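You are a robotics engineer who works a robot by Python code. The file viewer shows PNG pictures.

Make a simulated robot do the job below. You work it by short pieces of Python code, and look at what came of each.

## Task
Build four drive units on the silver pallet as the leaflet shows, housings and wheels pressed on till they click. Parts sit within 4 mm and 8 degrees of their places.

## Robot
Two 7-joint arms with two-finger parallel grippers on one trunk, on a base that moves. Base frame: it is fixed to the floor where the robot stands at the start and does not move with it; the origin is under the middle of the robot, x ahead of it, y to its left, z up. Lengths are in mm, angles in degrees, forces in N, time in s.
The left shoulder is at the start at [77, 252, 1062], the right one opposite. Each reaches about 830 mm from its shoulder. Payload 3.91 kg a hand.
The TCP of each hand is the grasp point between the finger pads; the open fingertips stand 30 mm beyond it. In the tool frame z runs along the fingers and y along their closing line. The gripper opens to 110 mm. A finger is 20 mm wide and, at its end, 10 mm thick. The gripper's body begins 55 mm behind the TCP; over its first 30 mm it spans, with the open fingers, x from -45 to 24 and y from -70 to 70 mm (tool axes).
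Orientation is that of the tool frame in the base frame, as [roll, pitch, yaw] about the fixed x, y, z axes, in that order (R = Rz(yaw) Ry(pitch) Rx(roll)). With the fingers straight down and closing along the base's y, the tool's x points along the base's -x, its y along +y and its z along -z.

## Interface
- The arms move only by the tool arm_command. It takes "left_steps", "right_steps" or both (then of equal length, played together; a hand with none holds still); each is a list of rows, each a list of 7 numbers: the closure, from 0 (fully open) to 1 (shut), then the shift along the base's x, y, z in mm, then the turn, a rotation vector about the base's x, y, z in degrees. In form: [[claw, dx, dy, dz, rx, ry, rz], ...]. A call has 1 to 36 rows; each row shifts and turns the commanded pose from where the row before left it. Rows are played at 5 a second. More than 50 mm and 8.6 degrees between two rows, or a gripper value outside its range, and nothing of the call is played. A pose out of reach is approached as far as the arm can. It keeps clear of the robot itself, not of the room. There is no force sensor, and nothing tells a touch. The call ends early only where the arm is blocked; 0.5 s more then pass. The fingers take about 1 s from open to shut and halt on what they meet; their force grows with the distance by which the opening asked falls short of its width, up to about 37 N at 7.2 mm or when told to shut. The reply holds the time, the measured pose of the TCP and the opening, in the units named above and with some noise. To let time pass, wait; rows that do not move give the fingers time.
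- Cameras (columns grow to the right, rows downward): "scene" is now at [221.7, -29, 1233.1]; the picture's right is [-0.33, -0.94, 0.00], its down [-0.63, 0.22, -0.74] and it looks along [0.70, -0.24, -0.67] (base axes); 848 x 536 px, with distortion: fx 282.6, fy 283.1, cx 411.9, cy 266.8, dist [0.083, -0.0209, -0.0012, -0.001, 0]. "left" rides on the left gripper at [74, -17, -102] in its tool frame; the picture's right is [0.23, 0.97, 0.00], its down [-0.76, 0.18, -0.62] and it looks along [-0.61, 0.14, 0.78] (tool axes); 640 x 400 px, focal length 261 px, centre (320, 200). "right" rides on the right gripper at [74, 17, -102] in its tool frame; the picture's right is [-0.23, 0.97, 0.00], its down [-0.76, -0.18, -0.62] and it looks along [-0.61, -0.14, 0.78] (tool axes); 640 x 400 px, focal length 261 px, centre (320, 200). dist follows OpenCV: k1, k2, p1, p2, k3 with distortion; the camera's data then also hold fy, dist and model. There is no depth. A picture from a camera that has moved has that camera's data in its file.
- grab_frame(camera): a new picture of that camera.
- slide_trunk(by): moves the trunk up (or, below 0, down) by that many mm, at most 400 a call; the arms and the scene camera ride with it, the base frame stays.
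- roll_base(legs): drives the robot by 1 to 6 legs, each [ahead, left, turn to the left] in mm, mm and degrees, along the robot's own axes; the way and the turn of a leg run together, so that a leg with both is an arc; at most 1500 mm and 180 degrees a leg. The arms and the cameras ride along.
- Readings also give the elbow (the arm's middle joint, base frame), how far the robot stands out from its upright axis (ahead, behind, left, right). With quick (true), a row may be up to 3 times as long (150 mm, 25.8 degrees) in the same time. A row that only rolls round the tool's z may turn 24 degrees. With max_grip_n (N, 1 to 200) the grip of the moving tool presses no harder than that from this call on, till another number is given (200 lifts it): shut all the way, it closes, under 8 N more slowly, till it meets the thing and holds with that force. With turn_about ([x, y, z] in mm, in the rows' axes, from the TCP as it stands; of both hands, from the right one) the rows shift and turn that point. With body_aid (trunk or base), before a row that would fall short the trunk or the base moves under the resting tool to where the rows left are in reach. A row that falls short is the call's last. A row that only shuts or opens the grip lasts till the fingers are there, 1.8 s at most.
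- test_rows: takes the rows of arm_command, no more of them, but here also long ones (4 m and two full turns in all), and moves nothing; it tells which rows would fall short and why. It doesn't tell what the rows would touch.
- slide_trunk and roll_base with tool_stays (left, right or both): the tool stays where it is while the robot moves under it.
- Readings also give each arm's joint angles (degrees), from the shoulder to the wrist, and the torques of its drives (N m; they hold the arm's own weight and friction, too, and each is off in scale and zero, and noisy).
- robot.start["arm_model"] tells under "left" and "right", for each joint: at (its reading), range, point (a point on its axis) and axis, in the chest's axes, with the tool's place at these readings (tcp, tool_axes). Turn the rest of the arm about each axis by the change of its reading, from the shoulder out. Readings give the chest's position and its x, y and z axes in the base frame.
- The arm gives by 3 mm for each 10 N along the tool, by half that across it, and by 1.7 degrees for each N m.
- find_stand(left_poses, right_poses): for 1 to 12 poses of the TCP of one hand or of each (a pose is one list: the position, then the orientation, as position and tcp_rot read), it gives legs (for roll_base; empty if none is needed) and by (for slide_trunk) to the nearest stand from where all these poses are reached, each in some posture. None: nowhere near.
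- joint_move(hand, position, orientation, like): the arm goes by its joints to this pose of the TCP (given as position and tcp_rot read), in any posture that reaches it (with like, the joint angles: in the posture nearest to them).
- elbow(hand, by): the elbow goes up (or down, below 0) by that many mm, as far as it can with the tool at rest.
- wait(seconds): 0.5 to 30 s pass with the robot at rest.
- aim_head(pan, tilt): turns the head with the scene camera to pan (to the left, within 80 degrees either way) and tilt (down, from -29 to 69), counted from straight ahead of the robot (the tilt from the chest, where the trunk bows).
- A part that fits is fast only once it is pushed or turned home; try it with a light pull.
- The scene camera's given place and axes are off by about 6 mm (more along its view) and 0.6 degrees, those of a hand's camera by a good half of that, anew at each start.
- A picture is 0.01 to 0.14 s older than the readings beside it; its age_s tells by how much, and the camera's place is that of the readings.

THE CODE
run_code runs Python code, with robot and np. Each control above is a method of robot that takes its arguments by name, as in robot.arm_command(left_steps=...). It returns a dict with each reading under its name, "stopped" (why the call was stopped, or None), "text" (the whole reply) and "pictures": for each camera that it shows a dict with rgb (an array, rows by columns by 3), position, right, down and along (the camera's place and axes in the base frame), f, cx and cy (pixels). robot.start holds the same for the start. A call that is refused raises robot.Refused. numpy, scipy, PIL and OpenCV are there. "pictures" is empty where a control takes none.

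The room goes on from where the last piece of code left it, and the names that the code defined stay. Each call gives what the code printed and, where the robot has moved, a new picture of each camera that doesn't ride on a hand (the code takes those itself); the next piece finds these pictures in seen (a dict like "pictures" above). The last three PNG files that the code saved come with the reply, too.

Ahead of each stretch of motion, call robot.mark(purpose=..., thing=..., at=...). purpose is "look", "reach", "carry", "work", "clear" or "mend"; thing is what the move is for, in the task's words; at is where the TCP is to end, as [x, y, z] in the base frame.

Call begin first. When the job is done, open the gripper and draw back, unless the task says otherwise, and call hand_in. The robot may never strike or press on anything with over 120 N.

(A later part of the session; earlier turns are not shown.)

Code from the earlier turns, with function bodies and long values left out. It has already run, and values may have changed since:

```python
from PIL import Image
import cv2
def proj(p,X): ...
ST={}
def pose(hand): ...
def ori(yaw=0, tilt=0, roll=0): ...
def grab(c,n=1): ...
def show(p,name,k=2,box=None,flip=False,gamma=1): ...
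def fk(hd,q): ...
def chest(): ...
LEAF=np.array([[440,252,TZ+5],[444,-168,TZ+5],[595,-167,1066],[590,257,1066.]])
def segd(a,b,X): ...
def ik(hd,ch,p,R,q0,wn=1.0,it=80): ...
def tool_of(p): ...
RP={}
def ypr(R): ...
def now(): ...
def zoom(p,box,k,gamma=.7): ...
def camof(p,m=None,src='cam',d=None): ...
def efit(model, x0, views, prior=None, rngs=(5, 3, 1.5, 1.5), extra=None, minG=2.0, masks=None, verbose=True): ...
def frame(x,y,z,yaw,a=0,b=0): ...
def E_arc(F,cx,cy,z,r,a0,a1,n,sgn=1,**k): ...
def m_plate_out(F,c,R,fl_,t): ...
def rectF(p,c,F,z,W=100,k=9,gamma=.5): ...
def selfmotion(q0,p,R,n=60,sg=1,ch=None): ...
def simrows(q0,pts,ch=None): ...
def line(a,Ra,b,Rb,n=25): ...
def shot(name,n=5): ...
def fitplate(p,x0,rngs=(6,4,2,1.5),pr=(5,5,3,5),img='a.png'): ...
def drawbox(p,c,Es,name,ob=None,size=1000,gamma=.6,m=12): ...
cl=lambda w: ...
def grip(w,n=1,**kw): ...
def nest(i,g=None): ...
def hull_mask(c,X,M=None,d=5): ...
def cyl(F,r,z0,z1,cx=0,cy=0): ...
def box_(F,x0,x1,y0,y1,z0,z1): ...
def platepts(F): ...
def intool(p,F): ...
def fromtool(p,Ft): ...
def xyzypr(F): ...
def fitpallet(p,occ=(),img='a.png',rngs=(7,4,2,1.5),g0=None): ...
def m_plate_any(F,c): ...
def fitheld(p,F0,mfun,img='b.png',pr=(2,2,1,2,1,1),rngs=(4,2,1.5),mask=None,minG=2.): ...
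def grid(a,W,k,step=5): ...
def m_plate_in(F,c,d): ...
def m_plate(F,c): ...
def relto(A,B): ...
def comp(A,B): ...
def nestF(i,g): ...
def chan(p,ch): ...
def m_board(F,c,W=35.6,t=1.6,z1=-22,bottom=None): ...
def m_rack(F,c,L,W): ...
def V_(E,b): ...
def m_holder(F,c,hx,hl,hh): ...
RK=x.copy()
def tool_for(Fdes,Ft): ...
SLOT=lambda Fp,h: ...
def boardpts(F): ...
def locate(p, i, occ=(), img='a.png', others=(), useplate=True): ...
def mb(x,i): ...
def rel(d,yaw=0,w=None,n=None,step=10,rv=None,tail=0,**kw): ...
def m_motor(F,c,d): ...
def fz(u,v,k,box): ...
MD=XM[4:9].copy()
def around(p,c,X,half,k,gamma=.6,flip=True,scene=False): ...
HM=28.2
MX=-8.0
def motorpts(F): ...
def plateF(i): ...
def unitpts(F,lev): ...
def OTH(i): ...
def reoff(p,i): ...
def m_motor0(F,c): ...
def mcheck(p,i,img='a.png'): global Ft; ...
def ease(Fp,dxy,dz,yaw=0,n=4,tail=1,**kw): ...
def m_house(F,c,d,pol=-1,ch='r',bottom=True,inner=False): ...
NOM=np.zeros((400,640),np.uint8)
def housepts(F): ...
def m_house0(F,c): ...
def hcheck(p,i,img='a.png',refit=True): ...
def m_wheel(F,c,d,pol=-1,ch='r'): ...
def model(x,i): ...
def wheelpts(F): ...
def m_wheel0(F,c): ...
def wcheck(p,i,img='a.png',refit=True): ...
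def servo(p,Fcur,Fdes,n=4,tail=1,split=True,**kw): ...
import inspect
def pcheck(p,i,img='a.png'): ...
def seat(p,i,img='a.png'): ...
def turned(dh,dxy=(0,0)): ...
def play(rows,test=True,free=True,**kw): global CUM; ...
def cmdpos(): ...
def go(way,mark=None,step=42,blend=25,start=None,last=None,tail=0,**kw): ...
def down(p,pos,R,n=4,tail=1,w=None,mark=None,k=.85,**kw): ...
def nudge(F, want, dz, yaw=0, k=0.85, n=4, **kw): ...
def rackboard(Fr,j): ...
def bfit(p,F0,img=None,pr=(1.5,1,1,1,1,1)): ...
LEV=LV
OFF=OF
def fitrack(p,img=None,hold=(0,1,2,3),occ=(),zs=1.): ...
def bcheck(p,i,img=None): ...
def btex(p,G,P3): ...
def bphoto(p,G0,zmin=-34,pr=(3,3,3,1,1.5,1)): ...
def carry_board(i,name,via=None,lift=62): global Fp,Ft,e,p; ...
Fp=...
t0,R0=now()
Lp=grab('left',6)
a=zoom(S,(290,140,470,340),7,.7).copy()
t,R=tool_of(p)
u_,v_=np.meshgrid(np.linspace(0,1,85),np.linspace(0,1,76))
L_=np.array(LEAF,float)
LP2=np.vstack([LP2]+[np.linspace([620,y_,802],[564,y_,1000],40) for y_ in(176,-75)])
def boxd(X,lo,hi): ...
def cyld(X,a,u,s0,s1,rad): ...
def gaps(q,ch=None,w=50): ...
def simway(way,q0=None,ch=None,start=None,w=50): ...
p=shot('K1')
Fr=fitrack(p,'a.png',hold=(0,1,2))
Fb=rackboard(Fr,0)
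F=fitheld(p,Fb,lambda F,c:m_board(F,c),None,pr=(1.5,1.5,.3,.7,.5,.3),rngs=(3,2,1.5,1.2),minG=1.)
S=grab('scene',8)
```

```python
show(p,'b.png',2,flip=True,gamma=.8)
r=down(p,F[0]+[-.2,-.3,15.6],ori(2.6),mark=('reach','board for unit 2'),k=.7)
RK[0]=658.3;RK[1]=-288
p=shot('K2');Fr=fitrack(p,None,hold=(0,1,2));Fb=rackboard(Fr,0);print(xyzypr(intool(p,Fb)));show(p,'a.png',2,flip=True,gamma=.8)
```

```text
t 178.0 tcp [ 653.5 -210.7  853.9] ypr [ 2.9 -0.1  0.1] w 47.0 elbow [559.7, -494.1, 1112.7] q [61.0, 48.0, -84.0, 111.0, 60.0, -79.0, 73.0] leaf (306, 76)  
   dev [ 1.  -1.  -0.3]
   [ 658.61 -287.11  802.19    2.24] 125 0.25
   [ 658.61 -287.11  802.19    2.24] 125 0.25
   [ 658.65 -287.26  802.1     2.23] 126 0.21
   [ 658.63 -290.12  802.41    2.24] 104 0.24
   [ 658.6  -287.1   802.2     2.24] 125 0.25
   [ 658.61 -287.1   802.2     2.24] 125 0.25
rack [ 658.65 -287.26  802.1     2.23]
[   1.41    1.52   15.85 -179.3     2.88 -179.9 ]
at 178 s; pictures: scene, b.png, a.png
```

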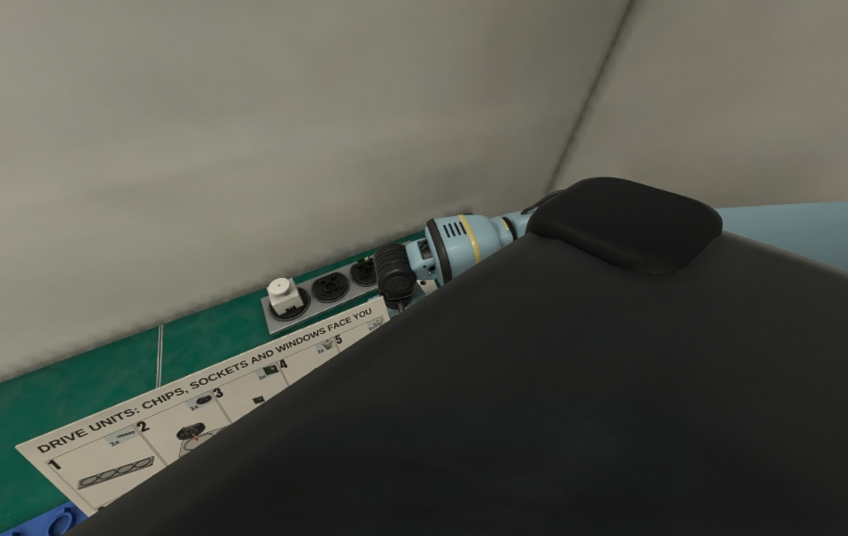

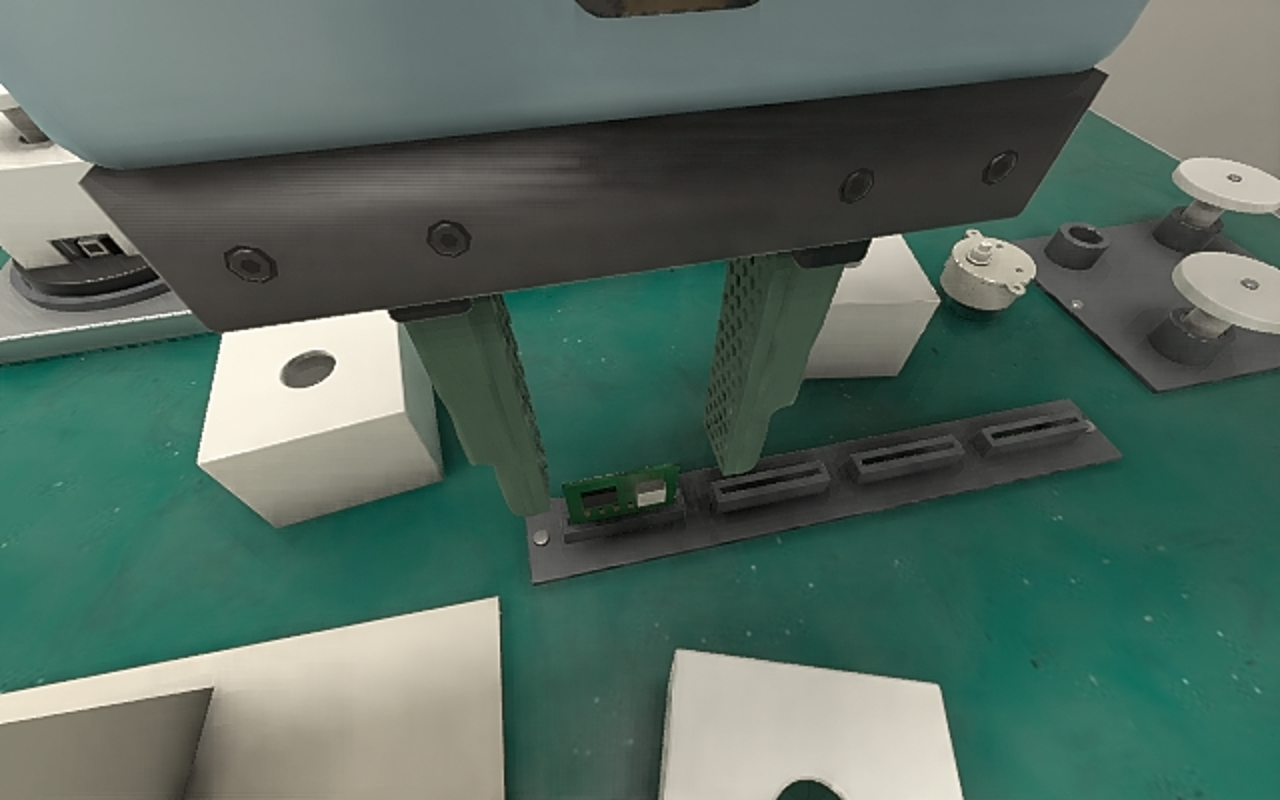

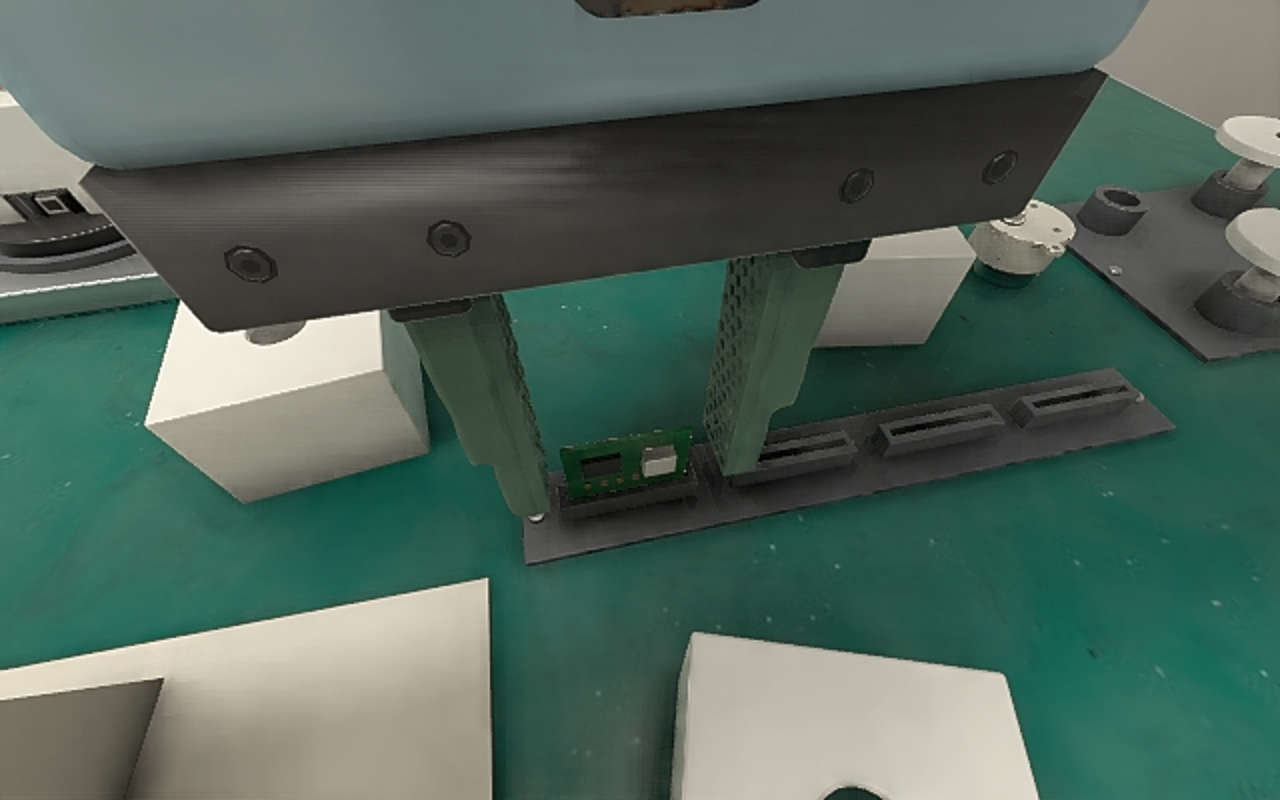

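```python
r=play([[cl(44),-.6,1.3,0,0,0,0],[cl(20),0,0,0,0,0,0]],test=False,max_grip_n=16)
p=shot('K3');Fr=fitrack(p,None,hold=(0,1,2));Fa0=intool(p,rackboard(Fr,0));print(xyzypr(Fa0))
carry_board(2,'K4',via=[[6,-2,24],[50,-6,46],[115,12,62]])
```

```text
t 179.3 tcp [ 653.9 -209.2  853.8] ypr [2.8 0.1 0.2] w 35.5 elbow [561.3, -493.9, 1122.1] q [62.0, 48.0, -85.0, 111.0, 60.0, -79.0, 74.0] leaf (306, 75)  
   dev [ 1.  -0.1  1.1]
   [ 658.66 -287.22  802.72    2.15] 120 0.15
   [ 658.1  -285.64  803.93    2.16] 126 0.19
   [ 659.7  -290.47  800.45    2.14] 98 0.13
   [ 658.68 -287.28  802.68    2.15] 120 0.15
   [ 658.1  -285.64  803.94    2.16] 125 0.17
   [ 658.1  -285.64  803.94    2.16] 125 0.17
rack [ 658.1  -285.64  803.94    2.16]
[   1.28    0.88   15.39 -179.3     2.87  179.94]
[869.94 -93.63 889.76] [ 4.28 -2.87  0.1 ]
t 181.9 tcp [868.3 -95.2 891.1] ypr [ 3.9 -2.8 -0.3] w 35.4 elbow [630.0, -265.9, 1147.6] q [77.0, 8.0, -78.0, 38.0, 73.0, -82.0, 36.0] leaf (134, 126)  
   dev [-1.2  0.9  0.8]
n [44] med 0.14 in 0.84
part [867.64 -93.13 875.42   3.    -0.86  -0.33] [0.21 0.2  0.29 0.4  0.23 0.28]
edge fit [   0.35   -0.41   15.45 -179.07    3.45  179.96] [-1.78 -0.47 50.78]
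board in tool [   0.09   -0.12   15.94 -179.13    3.44  179.88] bottom [-2.03 -0.22 51.28] rms 0.099
n [106] med 0.23 in 0.85
 pallet [ 850.61 -145.82  814.59    3.33    0.13    0.1 ] [0.19 0.17 0.22 0.05 0.09 0.13]
n [72] med 0.10 in 1.00
 plate [850.5  -93.24 825.22   3.64] moved [-0.03  0.22 -0.08  0.17] [0.08 0.07 0.13 0.4 ]
bottom in plate frame (want 17.9,-0.3) [17.87 -0.94 14.29 -0.58 -0.85 -0.41] [21.88, 0.01, 4.53, 1.77, 0.01, 0.16, 0.14]
at 182 s; pictures: scene, b.png, a.png
```

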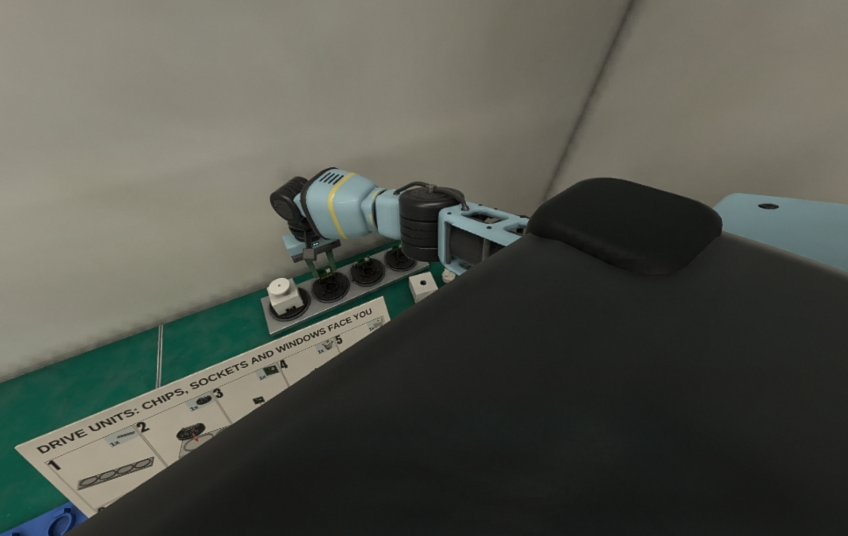

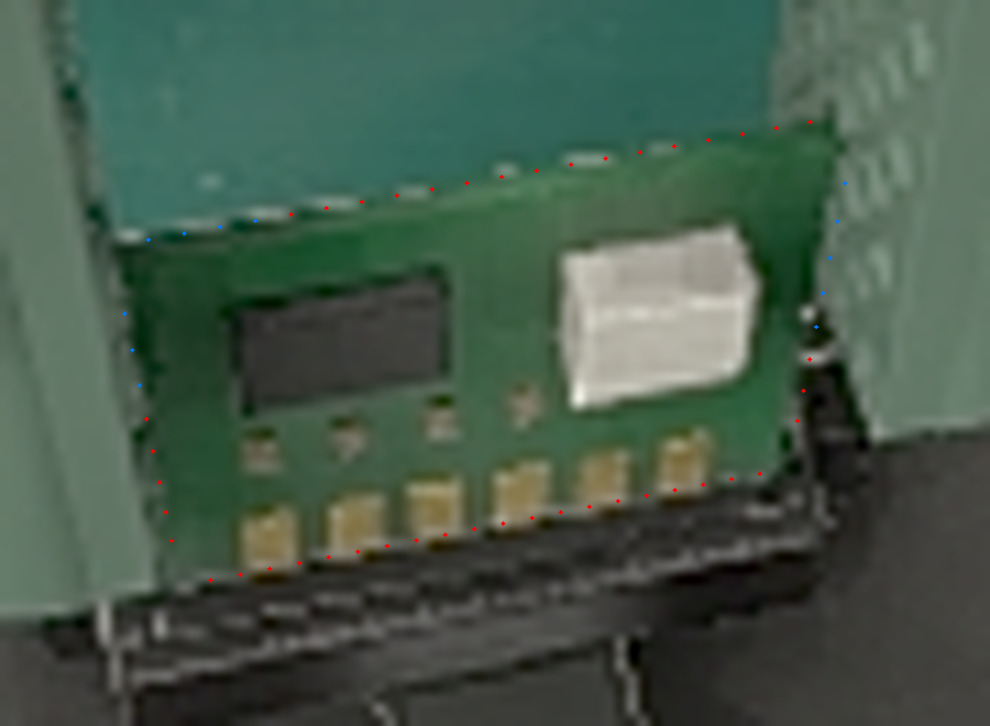

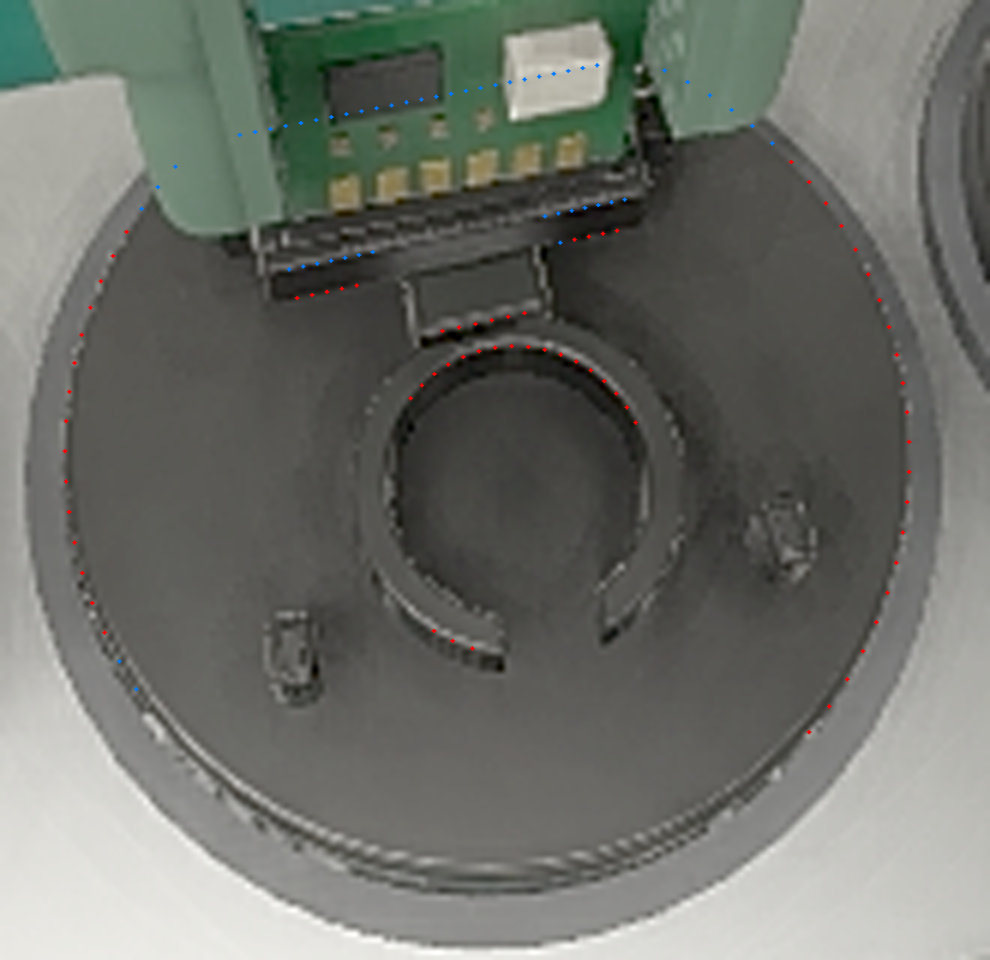

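```python
r=ease(Fp,[-1.0,1.0],-2.5,yaw=.5,n=3)
p=shot('K5');Fp,e=bcheck(p,2,None)
```

```text
t 182.9 tcp [868.9 -95.2 888.2] ypr [ 4.4 -3.1  0.1] w 35.4 elbow [629.1, -261.8, 1148.9] q [77.0, 8.0, -78.0, 36.0, 73.0, -81.0, 35.0] leaf (130, 123)  
   dev [ 0.7 -0.5  0.7]
n [106] med 0.24 in 0.82
 pallet [ 850.56 -146.73  814.07    3.26    0.08    0.07] [0.19 0.16 0.22 0.05 0.09 0.13]
n [69] med 0.11 in 0.97
 plate [850.57 -94.08 824.76   3.7 ] moved [ 0.03  0.27 -0.01  0.28] [0.08 0.07 0.13 0.45]
bottom in plate frame (want 17.9,-0.3) [18.11 -0.34 12.16 -0.16 -0.27 -0.08] [22.13, -0.83, 4.62, 1.44, 0.09, 0.15, 0.05]
at 183 s; pictures: scene
```

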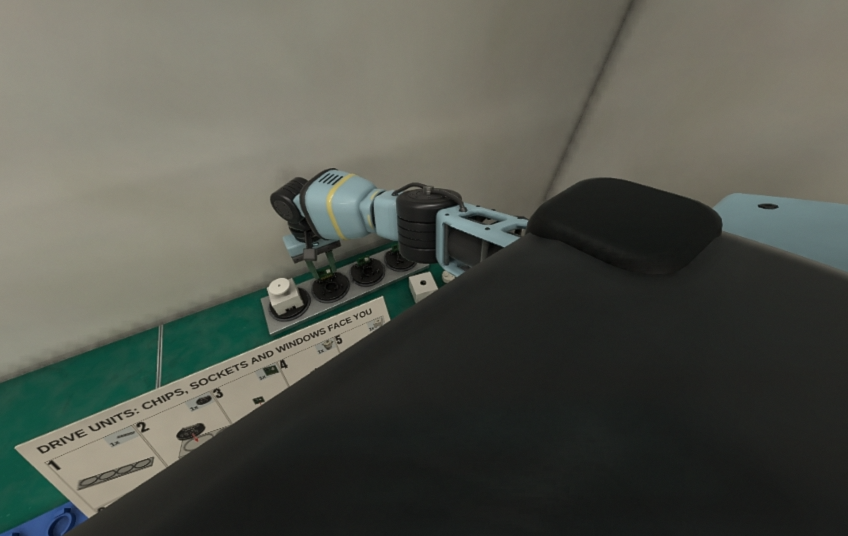

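```python
r=ease(Fp,[-.7,0],-4.6,n=4,free=False)
p=shot('K6');Fp,e=bcheck(p,2,None)
if e[2]<9.3:
    r=rel([0,0,1.6-e[2]],n=3,tail=1,free=False)
    p=shot('K7');Fp,e=bcheck(p,2,None)
show(p,'b.png',8,(260,85,385,200),True,.5)
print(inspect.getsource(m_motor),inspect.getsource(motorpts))
```

```text
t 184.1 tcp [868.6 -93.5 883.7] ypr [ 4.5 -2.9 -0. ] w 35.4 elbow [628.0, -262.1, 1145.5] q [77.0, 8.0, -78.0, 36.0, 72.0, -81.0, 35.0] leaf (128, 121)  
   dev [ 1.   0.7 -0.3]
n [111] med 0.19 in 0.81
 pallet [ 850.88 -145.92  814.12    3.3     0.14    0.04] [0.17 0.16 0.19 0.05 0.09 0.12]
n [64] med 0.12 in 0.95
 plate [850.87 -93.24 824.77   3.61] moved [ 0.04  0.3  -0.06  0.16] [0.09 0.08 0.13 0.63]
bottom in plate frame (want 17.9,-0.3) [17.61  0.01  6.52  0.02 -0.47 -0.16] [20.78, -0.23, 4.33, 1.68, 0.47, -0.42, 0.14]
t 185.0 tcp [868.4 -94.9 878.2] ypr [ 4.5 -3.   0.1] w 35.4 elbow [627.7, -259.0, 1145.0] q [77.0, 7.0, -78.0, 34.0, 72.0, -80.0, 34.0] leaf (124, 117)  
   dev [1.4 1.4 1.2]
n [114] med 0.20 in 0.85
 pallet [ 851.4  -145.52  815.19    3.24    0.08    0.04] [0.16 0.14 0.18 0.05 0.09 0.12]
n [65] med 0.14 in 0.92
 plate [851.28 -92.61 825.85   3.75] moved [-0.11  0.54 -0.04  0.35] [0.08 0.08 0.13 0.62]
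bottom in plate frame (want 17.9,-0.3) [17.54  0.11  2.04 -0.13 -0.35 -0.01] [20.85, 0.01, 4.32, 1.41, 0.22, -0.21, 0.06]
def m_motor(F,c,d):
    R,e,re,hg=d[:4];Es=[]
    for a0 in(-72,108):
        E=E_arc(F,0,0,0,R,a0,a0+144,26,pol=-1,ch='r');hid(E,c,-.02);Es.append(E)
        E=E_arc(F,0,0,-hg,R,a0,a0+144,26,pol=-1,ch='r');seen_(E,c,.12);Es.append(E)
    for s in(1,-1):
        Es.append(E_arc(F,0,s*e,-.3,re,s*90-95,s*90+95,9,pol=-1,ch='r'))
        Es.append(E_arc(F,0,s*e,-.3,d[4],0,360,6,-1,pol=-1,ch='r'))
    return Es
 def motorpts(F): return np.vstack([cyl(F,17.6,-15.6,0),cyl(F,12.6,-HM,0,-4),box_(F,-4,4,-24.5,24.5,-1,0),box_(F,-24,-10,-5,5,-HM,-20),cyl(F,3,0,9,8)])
at 185 s; pictures: scene, b.png
```

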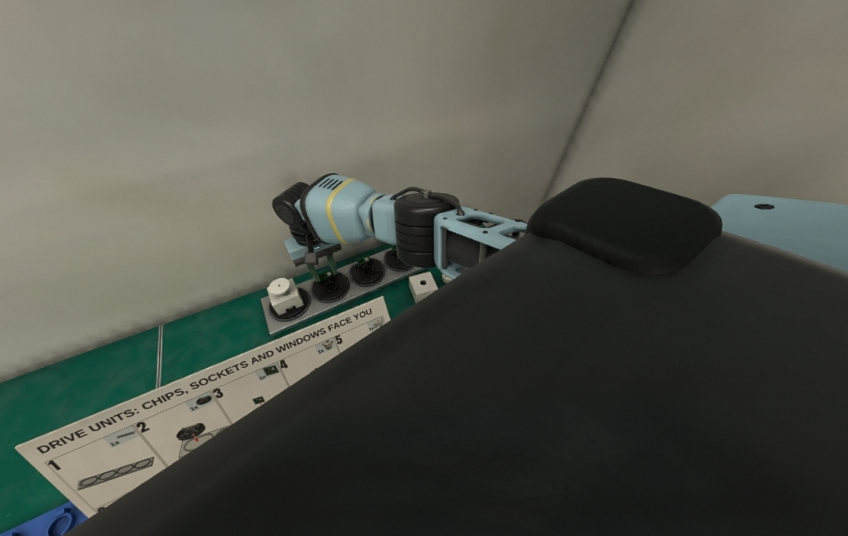

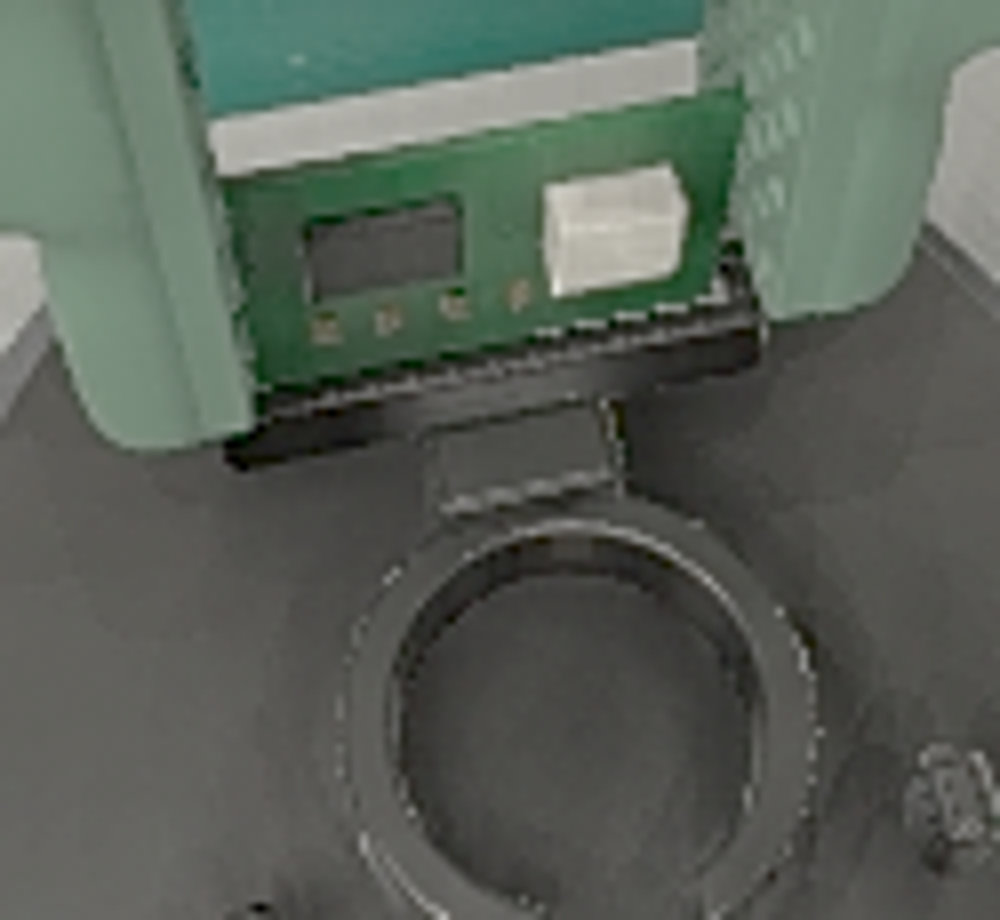

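```python
t0,R0=now();robot.mark(purpose='clear',thing='board for unit 2',at=[float(t0[0]),float(t0[1]),912.])
r=play([[cl(47),0,0,.5,0,0,0]],test=False,max_grip_n=200)
p=shot('K8');LEV[2]=1
for i,n in((2,'K8'),(3,'J8'),(4,'I8')):
    o=reoff(RP[n],i);OFF[i]=frame(o[0],o[1],10.7,(o[3]+xyzypr(OFF[i])[3])/2)
def fitmotor(p,x0,img='a.png',pr=(6,6,1.5,15),rngs=(8,5,3,2,1.5)):
    c=camof(p)
    def model(x,i): return c,m_motor(frame(*x),c,MD)+[E_arc(frame(*x),8.05,0,8.7,.9,0,360,6,-1,pol=-1)]
    x=efit(model,x0,[p],np.array(pr,float),rngs=rngs);print('motor',x.round(2),efit.sd.round(2))
    if img: drawbox(p,c,model(x,0)[1],img,efit.ob[0],size=700,gamma=1)
    return x
XM3=fitmotor(RP['G0'],[741,-393,826.5,83],'a.png');XM2=fitmotor(RP['G0'],[627,-536,826.5,-25],'b.png')
show(p,'c.png',5,(230,60,420,240),True,.55)
```

```text
t 185.6 tcp [868.3 -95.3 877.9] ypr [ 4.5 -3.   0.1] w 47.1 elbow [627.7, -259.0, 1145.0] q [77.0, 7.0, -78.0, 34.0, 72.0, -80.0, 34.0] leaf (124, 117)  
   dev [1.4 1.  0.4]
n [103] med 0.19 in 0.83
 pallet [ 851.51 -145.1   815.35    3.3     0.06    0.02] [0.16 0.14 0.2  0.05 0.08 0.12]
n [55] med 0.15 in 0.96
 plate [851.42 -92.27 826.04   3.91] moved [-0.04  0.46 -0.01  0.46] [0.09 0.08 0.13 0.62]
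offset [-0.01 -0.09 10.69  0.61  0.    0.  ]
n [108] med 0.19 in 0.81
 pallet [ 851.75 -148.02  813.65    3.23    0.01   -0.04] [0.17 0.13 0.1  0.04 0.05 0.12]
n [62] med 0.14 in 0.98
 plate [ 858.4  -200.34  824.43    3.23] moved [0.51 0.2  0.08 0.24] [0.09 0.07 0.13 0.62]
offset [ 0.73  0.23 10.78  0.    0.    0.  ]
n [85] med 0.10 in 0.91
 pallet [ 852.21 -145.9   815.13    3.31    0.04   -0.02] [0.21 0.15 0.15 0.06 0.08 0.12]
n [56] med 0.14 in 0.95
 plate [ 864.43 -303.51  825.82    3.68] moved [ 0.1   0.56 -0.    0.36] [0.09 0.08 0.13 0.6 ]
offset [ 0.13  0.46 10.7   0.36  0.    0.  ]
n [86] med 0.16 in 0.98
motor [ 741.65 -394.02  826.52   83.13] [0.11 0.42 0.69 0.53]
n [80] med 0.15 in 0.91
motor [ 628.65 -533.21  827.03  -21.76] [0.48 1.09 0.83 0.54]
at 186 s; pictures: scene, a.png, b.png, c.png
```

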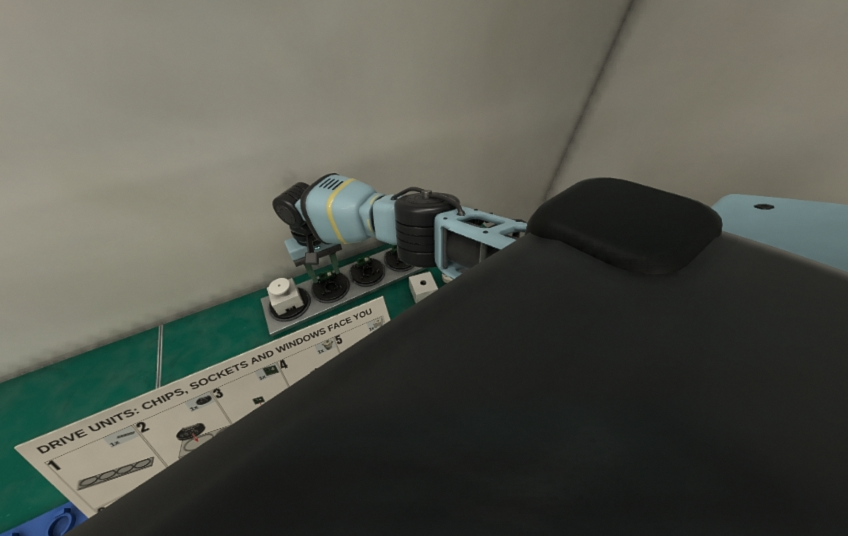

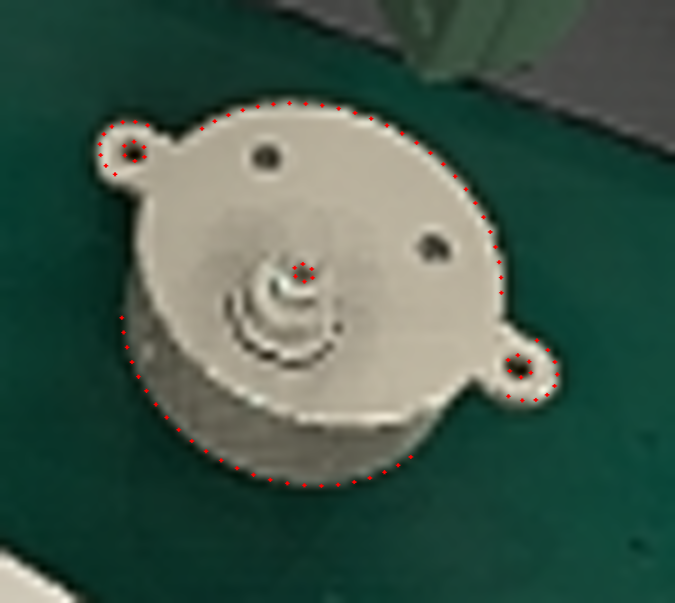

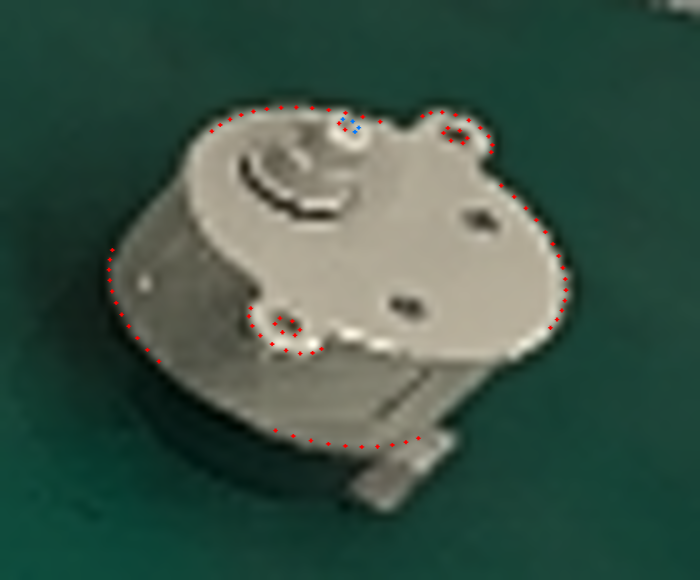

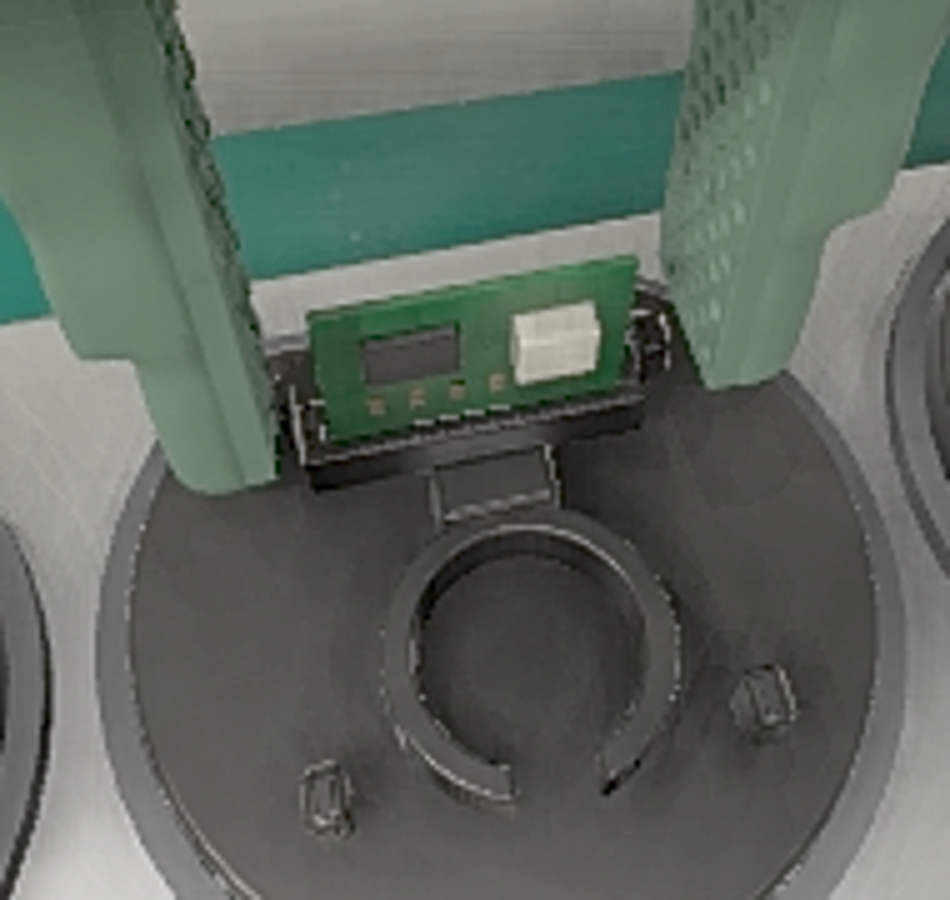

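```python
r=go([([866,-96,912],ori(4,-2),cl(49)),([760,-350,908],ori(76),cl(58)),([XM3[0],XM3[1],876],ori(83),cl(58))],mark=('reach','motor for unit 2'),blend=18,last=.2,tail=1)
p=shot('L1');XM=fitmotor(p,XM3,'a.png',pr=(4,4,1.5,3),rngs=(5,3,2,1.5));print(xyzypr(intool(p,frame(*XM))));show(p,'b.png',2,flip=True,gamma=.8)
```

```text
t 188.6 tcp [ 738.  -395.2  876.3] ypr [83.3  0.3 -0.3] w 57.2 elbow [511.0, -575.1, 1180.4] q [67.0, 67.0, -84.0, 97.0, 75.0, -69.0, -39.0] leaf (353, 270)  
   dev [-2.9  0.6 -1.5]
n [85] med 0.22 in 0.85
motor [ 741.38 -392.2   826.1    83.  ] [0.12 0.27 0.47 0.35]
[  -1.08   -2.57   48.34 -179.66   -0.32 -179.67]
at 189 s; pictures: scene, a.png, b.png
```

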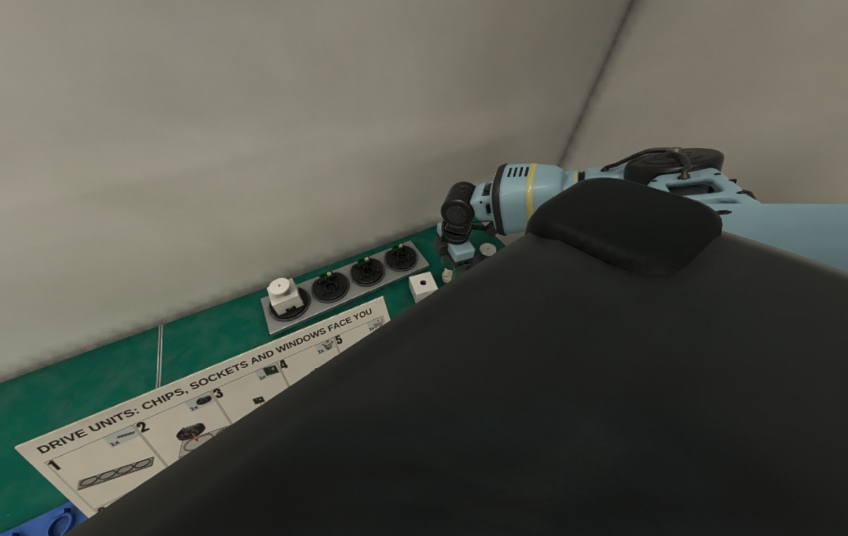

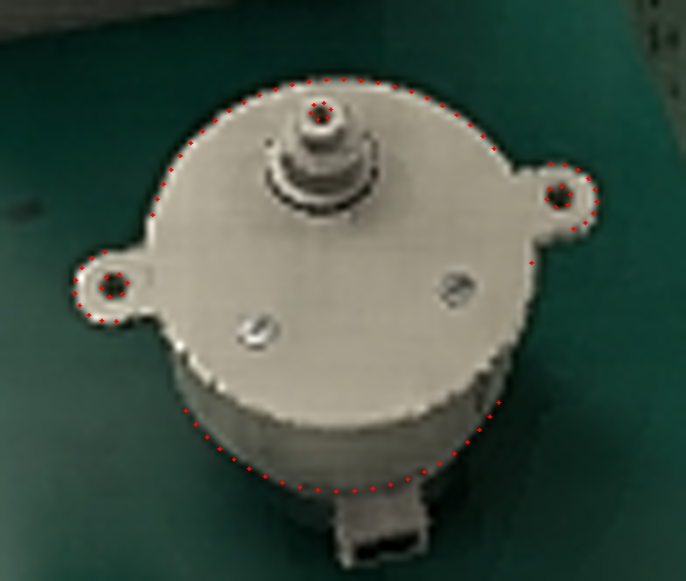

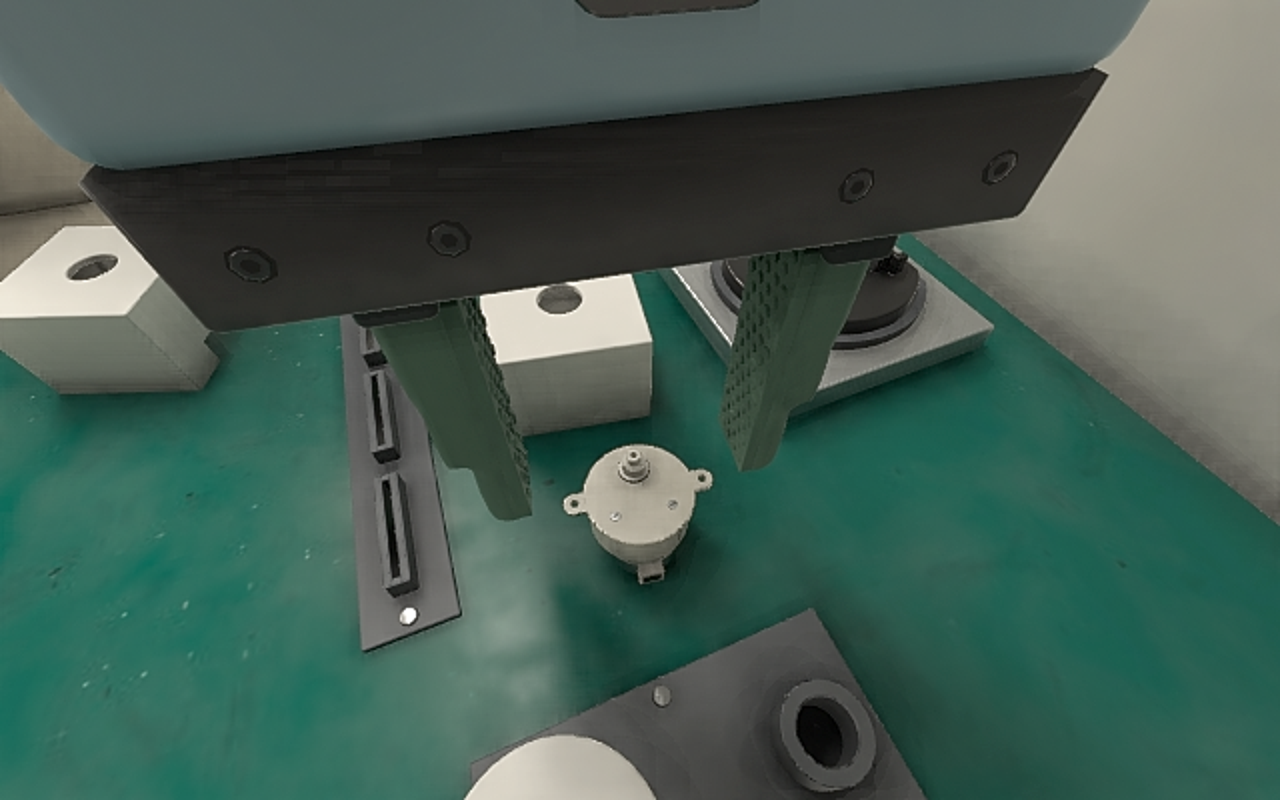

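```python
r=down(p,[XM[0],XM[1],XM[2]+21.5],ori(XM[3]),mark=('reach','motor for unit 2'),k=.8)
p=shot('L2');XM=fitmotor(p,XM,None,pr=(3,3,1.5,2),rngs=(5,3,2,1.5));print(xyzypr(intool(p,frame(*XM))))
Image.fromarray(np.ascontiguousarray(zoom(RP['L1'],(510,180,640,300),8,.9)[::-1,::-1])).save('b.png')
```

```text
t 189.9 tcp [ 741.9 -394.7  848.1] ypr [82.8 -0.2  0.3] w 57.2 elbow [520.8, -559.3, 1170.5] q [66.0, 64.0, -87.0, 93.0, 74.0, -66.0, -40.0] leaf (349, 271)  
   dev [ 1.1  0.2 -0.1]
n [83] med 0.26 in 0.87
motor [ 742.66 -392.35  826.9    83.02] [0.1  0.22 0.34 0.33]
[  0.08   0.07  21.11 179.68   0.37 179.61]
at 190 s; pictures: scene, b.png
```

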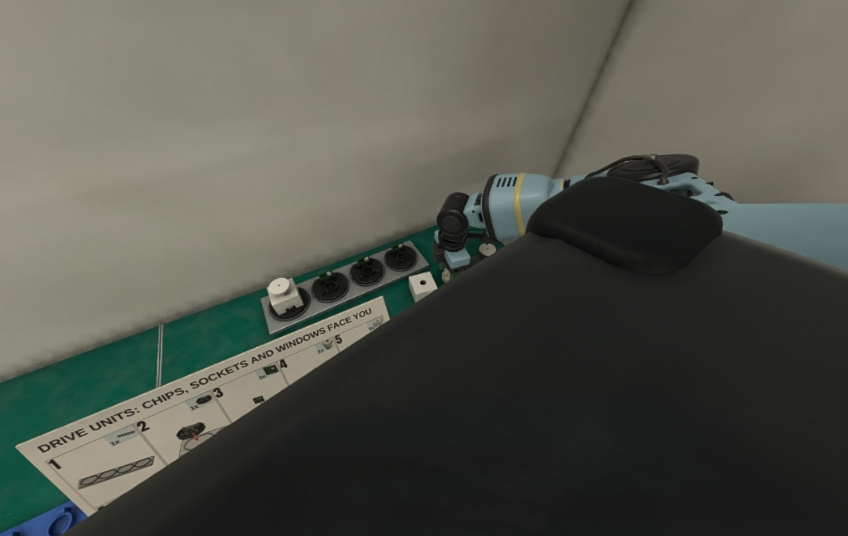

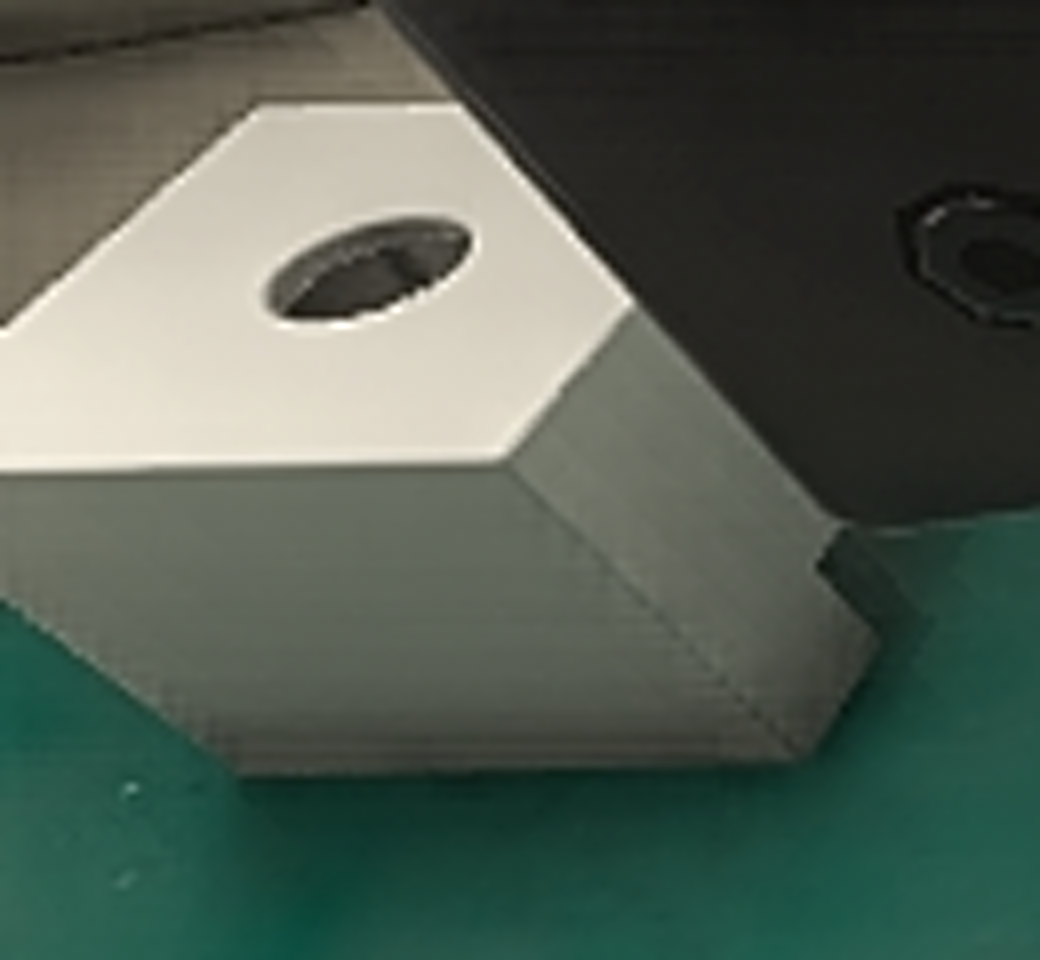

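```python
r=grip(36)
p=shot('L3');F=fitheld(p,frame(*XM),m_motor0,None,pr=(1,1,.3,1,.5,.5),rngs=(2,1.5,1.2),mask=NOM);Ft=intool(p,F);print(xyzypr(Ft))
t,R=tool_for(comp(plateF(2),frame(MX-2.6,-1,HM+13.5,0)),Ft);print(t,ypr(R))
t0,R0=tool_of(p)
r=go([(t0+[0,0,64],R0),([800,-190,915],ori(20)),(t+[-8,-3,26],R),(t,R)],mark=('carry','motor for unit 2'),blend=18,last=.2,tail=1)
p=shot('L4');Fp,e=mcheck(p,2);show(p,'b.png',5,(230,60,420,240),True,.55)
```

```text
t 190.5 tcp [ 741.9 -394.7  848.3] ypr [82.8 -0.2  0.3] w 46.4 elbow [520.8, -559.3, 1170.5] q [66.0, 64.0, -87.0, 93.0, 74.0, -66.0, -40.0] leaf (349, 272)  
   dev [1.2 0.2 0.1]
n [84] med 0.27 in 0.85
part [ 743.14 -392.4   826.75   83.2    -0.22    0.03] [0.11 0.16 0.23 0.44 0.43 0.43]
[  0.08  -0.32  21.48 179.5    0.59 179.68]
[840.88 -94.61 888.21] [ 3.31 -0.59  0.31]
t 193.8 tcp [841.1 -93.7 888.7] ypr [ 3.3 -0.2  0.3] w 46.4 elbow [627.8, -310.6, 1134.3] q [75.0, 16.0, -79.0, 56.0, 70.0, -81.0, 47.0] leaf (164, 137)  
   dev [2.  2.5 0.7]
n [83] med 0.24 in 0.89
part [842.87 -91.92 867.33   3.65  -1.62   0.09] [0.17 0.1  0.22 0.42 0.66 0.43]
 moved in hand [-0.12  0.03 -0.09 -0.24 -1.17 -0.  ]
n [69] med 0.09 in 1.00
 pallet [ 853.1  -146.06  814.49    3.4    -0.04   -0.04] [0.18 0.15 0.11 0.04 0.06 0.13]
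foot in plate frame (want -8,0) [-9.58  1.98 14.04  0.1  -0.46  0.09]
foot in plate frame (want -8,0) [-9.13  2.01 13.95 -0.14 -1.62  0.09]
at 194 s; pictures: scene, a.png, b.png
```

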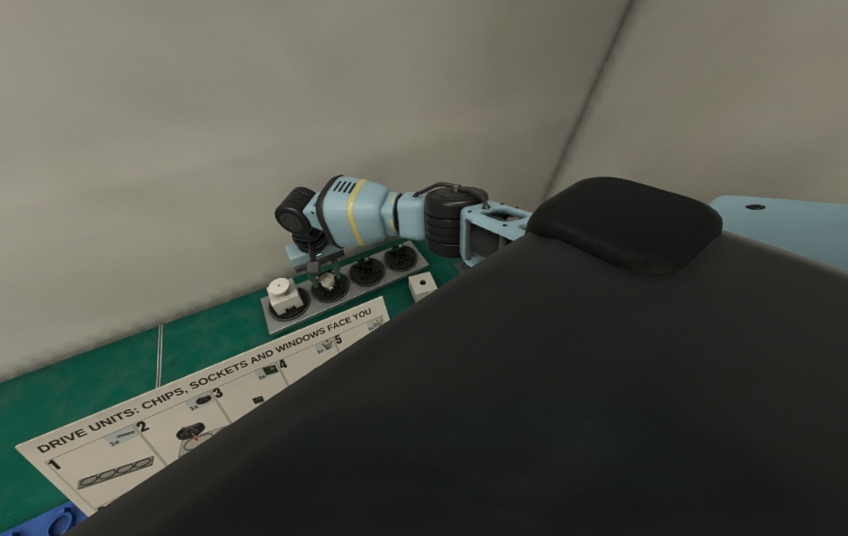

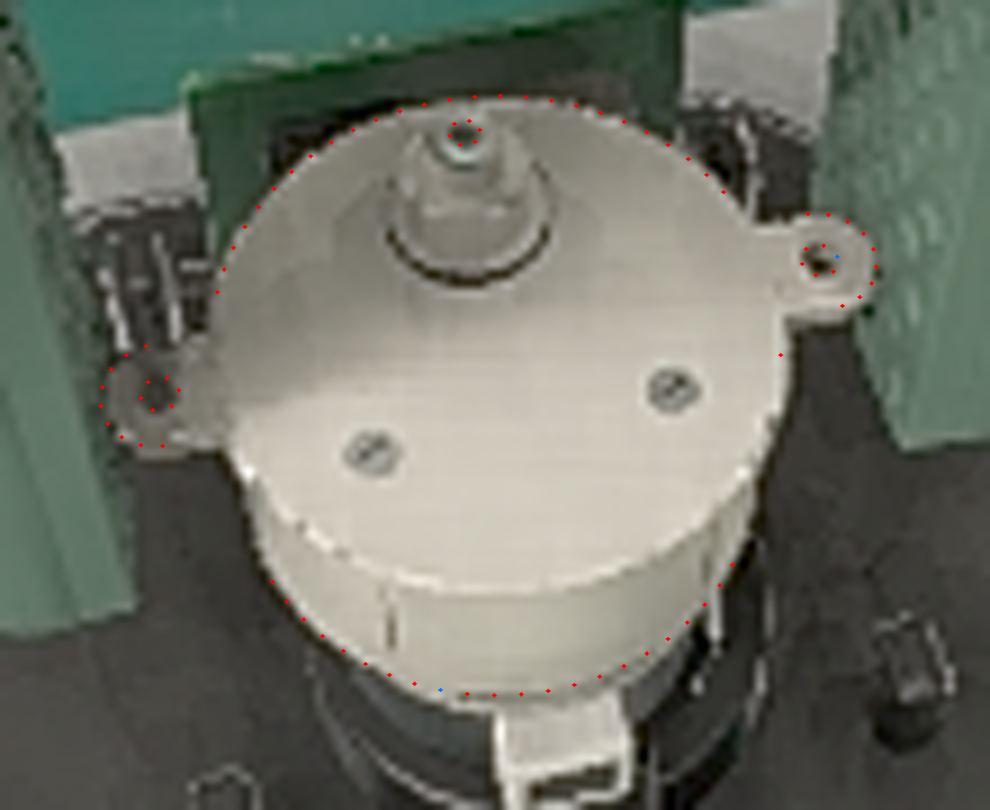

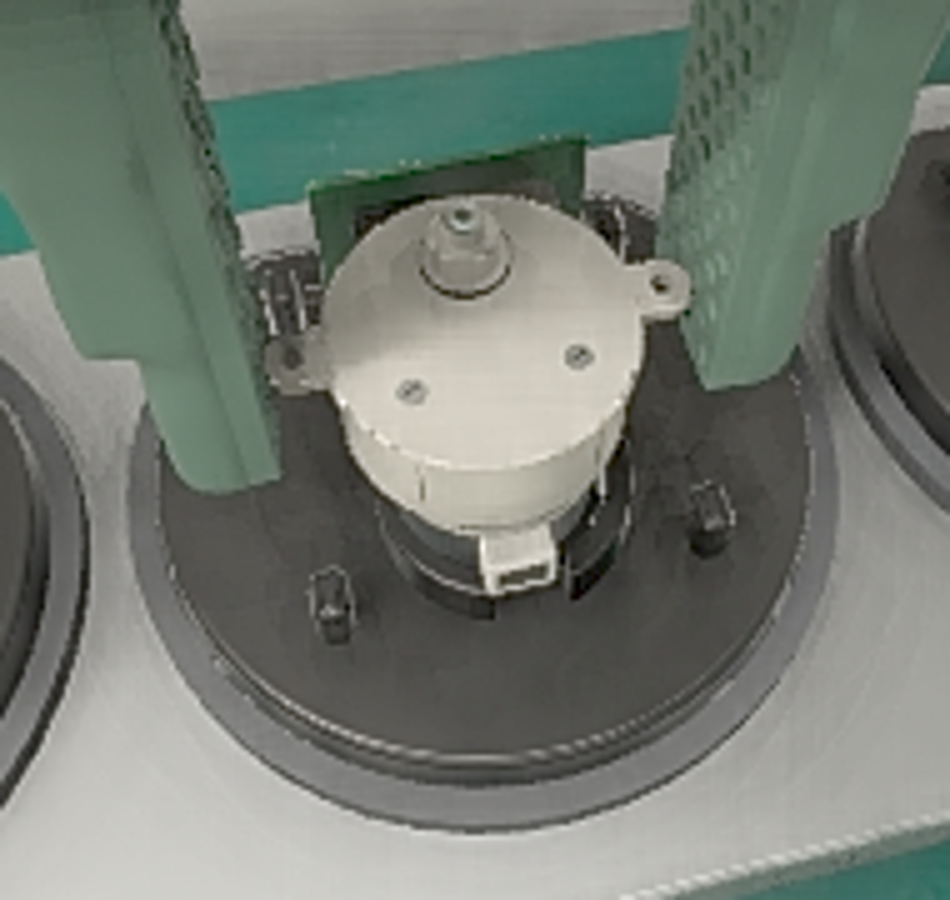

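```python
PM=np.array([851.4,-146.9,813.7])
def truedev(p):
    d=tool_of(p)[0]-cmdpos()-(locate.g[:3]-PM);print('true dev',d.round(1));return d
truedev(p)
r=ease(Fp,[1.4,-1.3],-2.8,n=3)
p=shot('L5');Fp,e=mcheck(p,2,None);truedev(p);print(ST['right_joint torques'])
```

```text
true dev [ 0.3  1.7 -0.1]
t 194.6 tcp [843.4 -95.5 886.3] ypr [ 3.3 -0.2  0.3] w 46.4 elbow [628.3, -308.1, 1137.8] q [75.0, 16.0, -79.0, 55.0, 70.0, -81.0, 47.0] leaf (162, 136)  
   dev [ 1.2  1.4 -0.4]
n [81] med 0.21 in 0.90
part [843.45 -94.23 863.51   3.86  -1.5    0.07] [0.17 0.09 0.22 0.41 0.65 0.42]
 moved in hand [-0.15  0.02 -0.08 -0.13 -1.15 -0.02]
n [72] med 0.11 in 1.00
 pallet [ 851.44 -145.81  812.59    3.39   -0.01   -0.03] [0.18 0.15 0.11 0.04 0.06 0.12]
foot in plate frame (want -8,0) [-7.56 -0.71 12.11  0.22 -0.35  0.09]
foot in plate frame (want -8,0) [-7.14 -0.7  12.04  0.09 -1.5   0.07]
true dev [1.1 0.4 0.7]
[21.56, 0.02, 6.0, 1.99, 0.01, 0.14, 0.13]
at 195 s; pictures: scene
```

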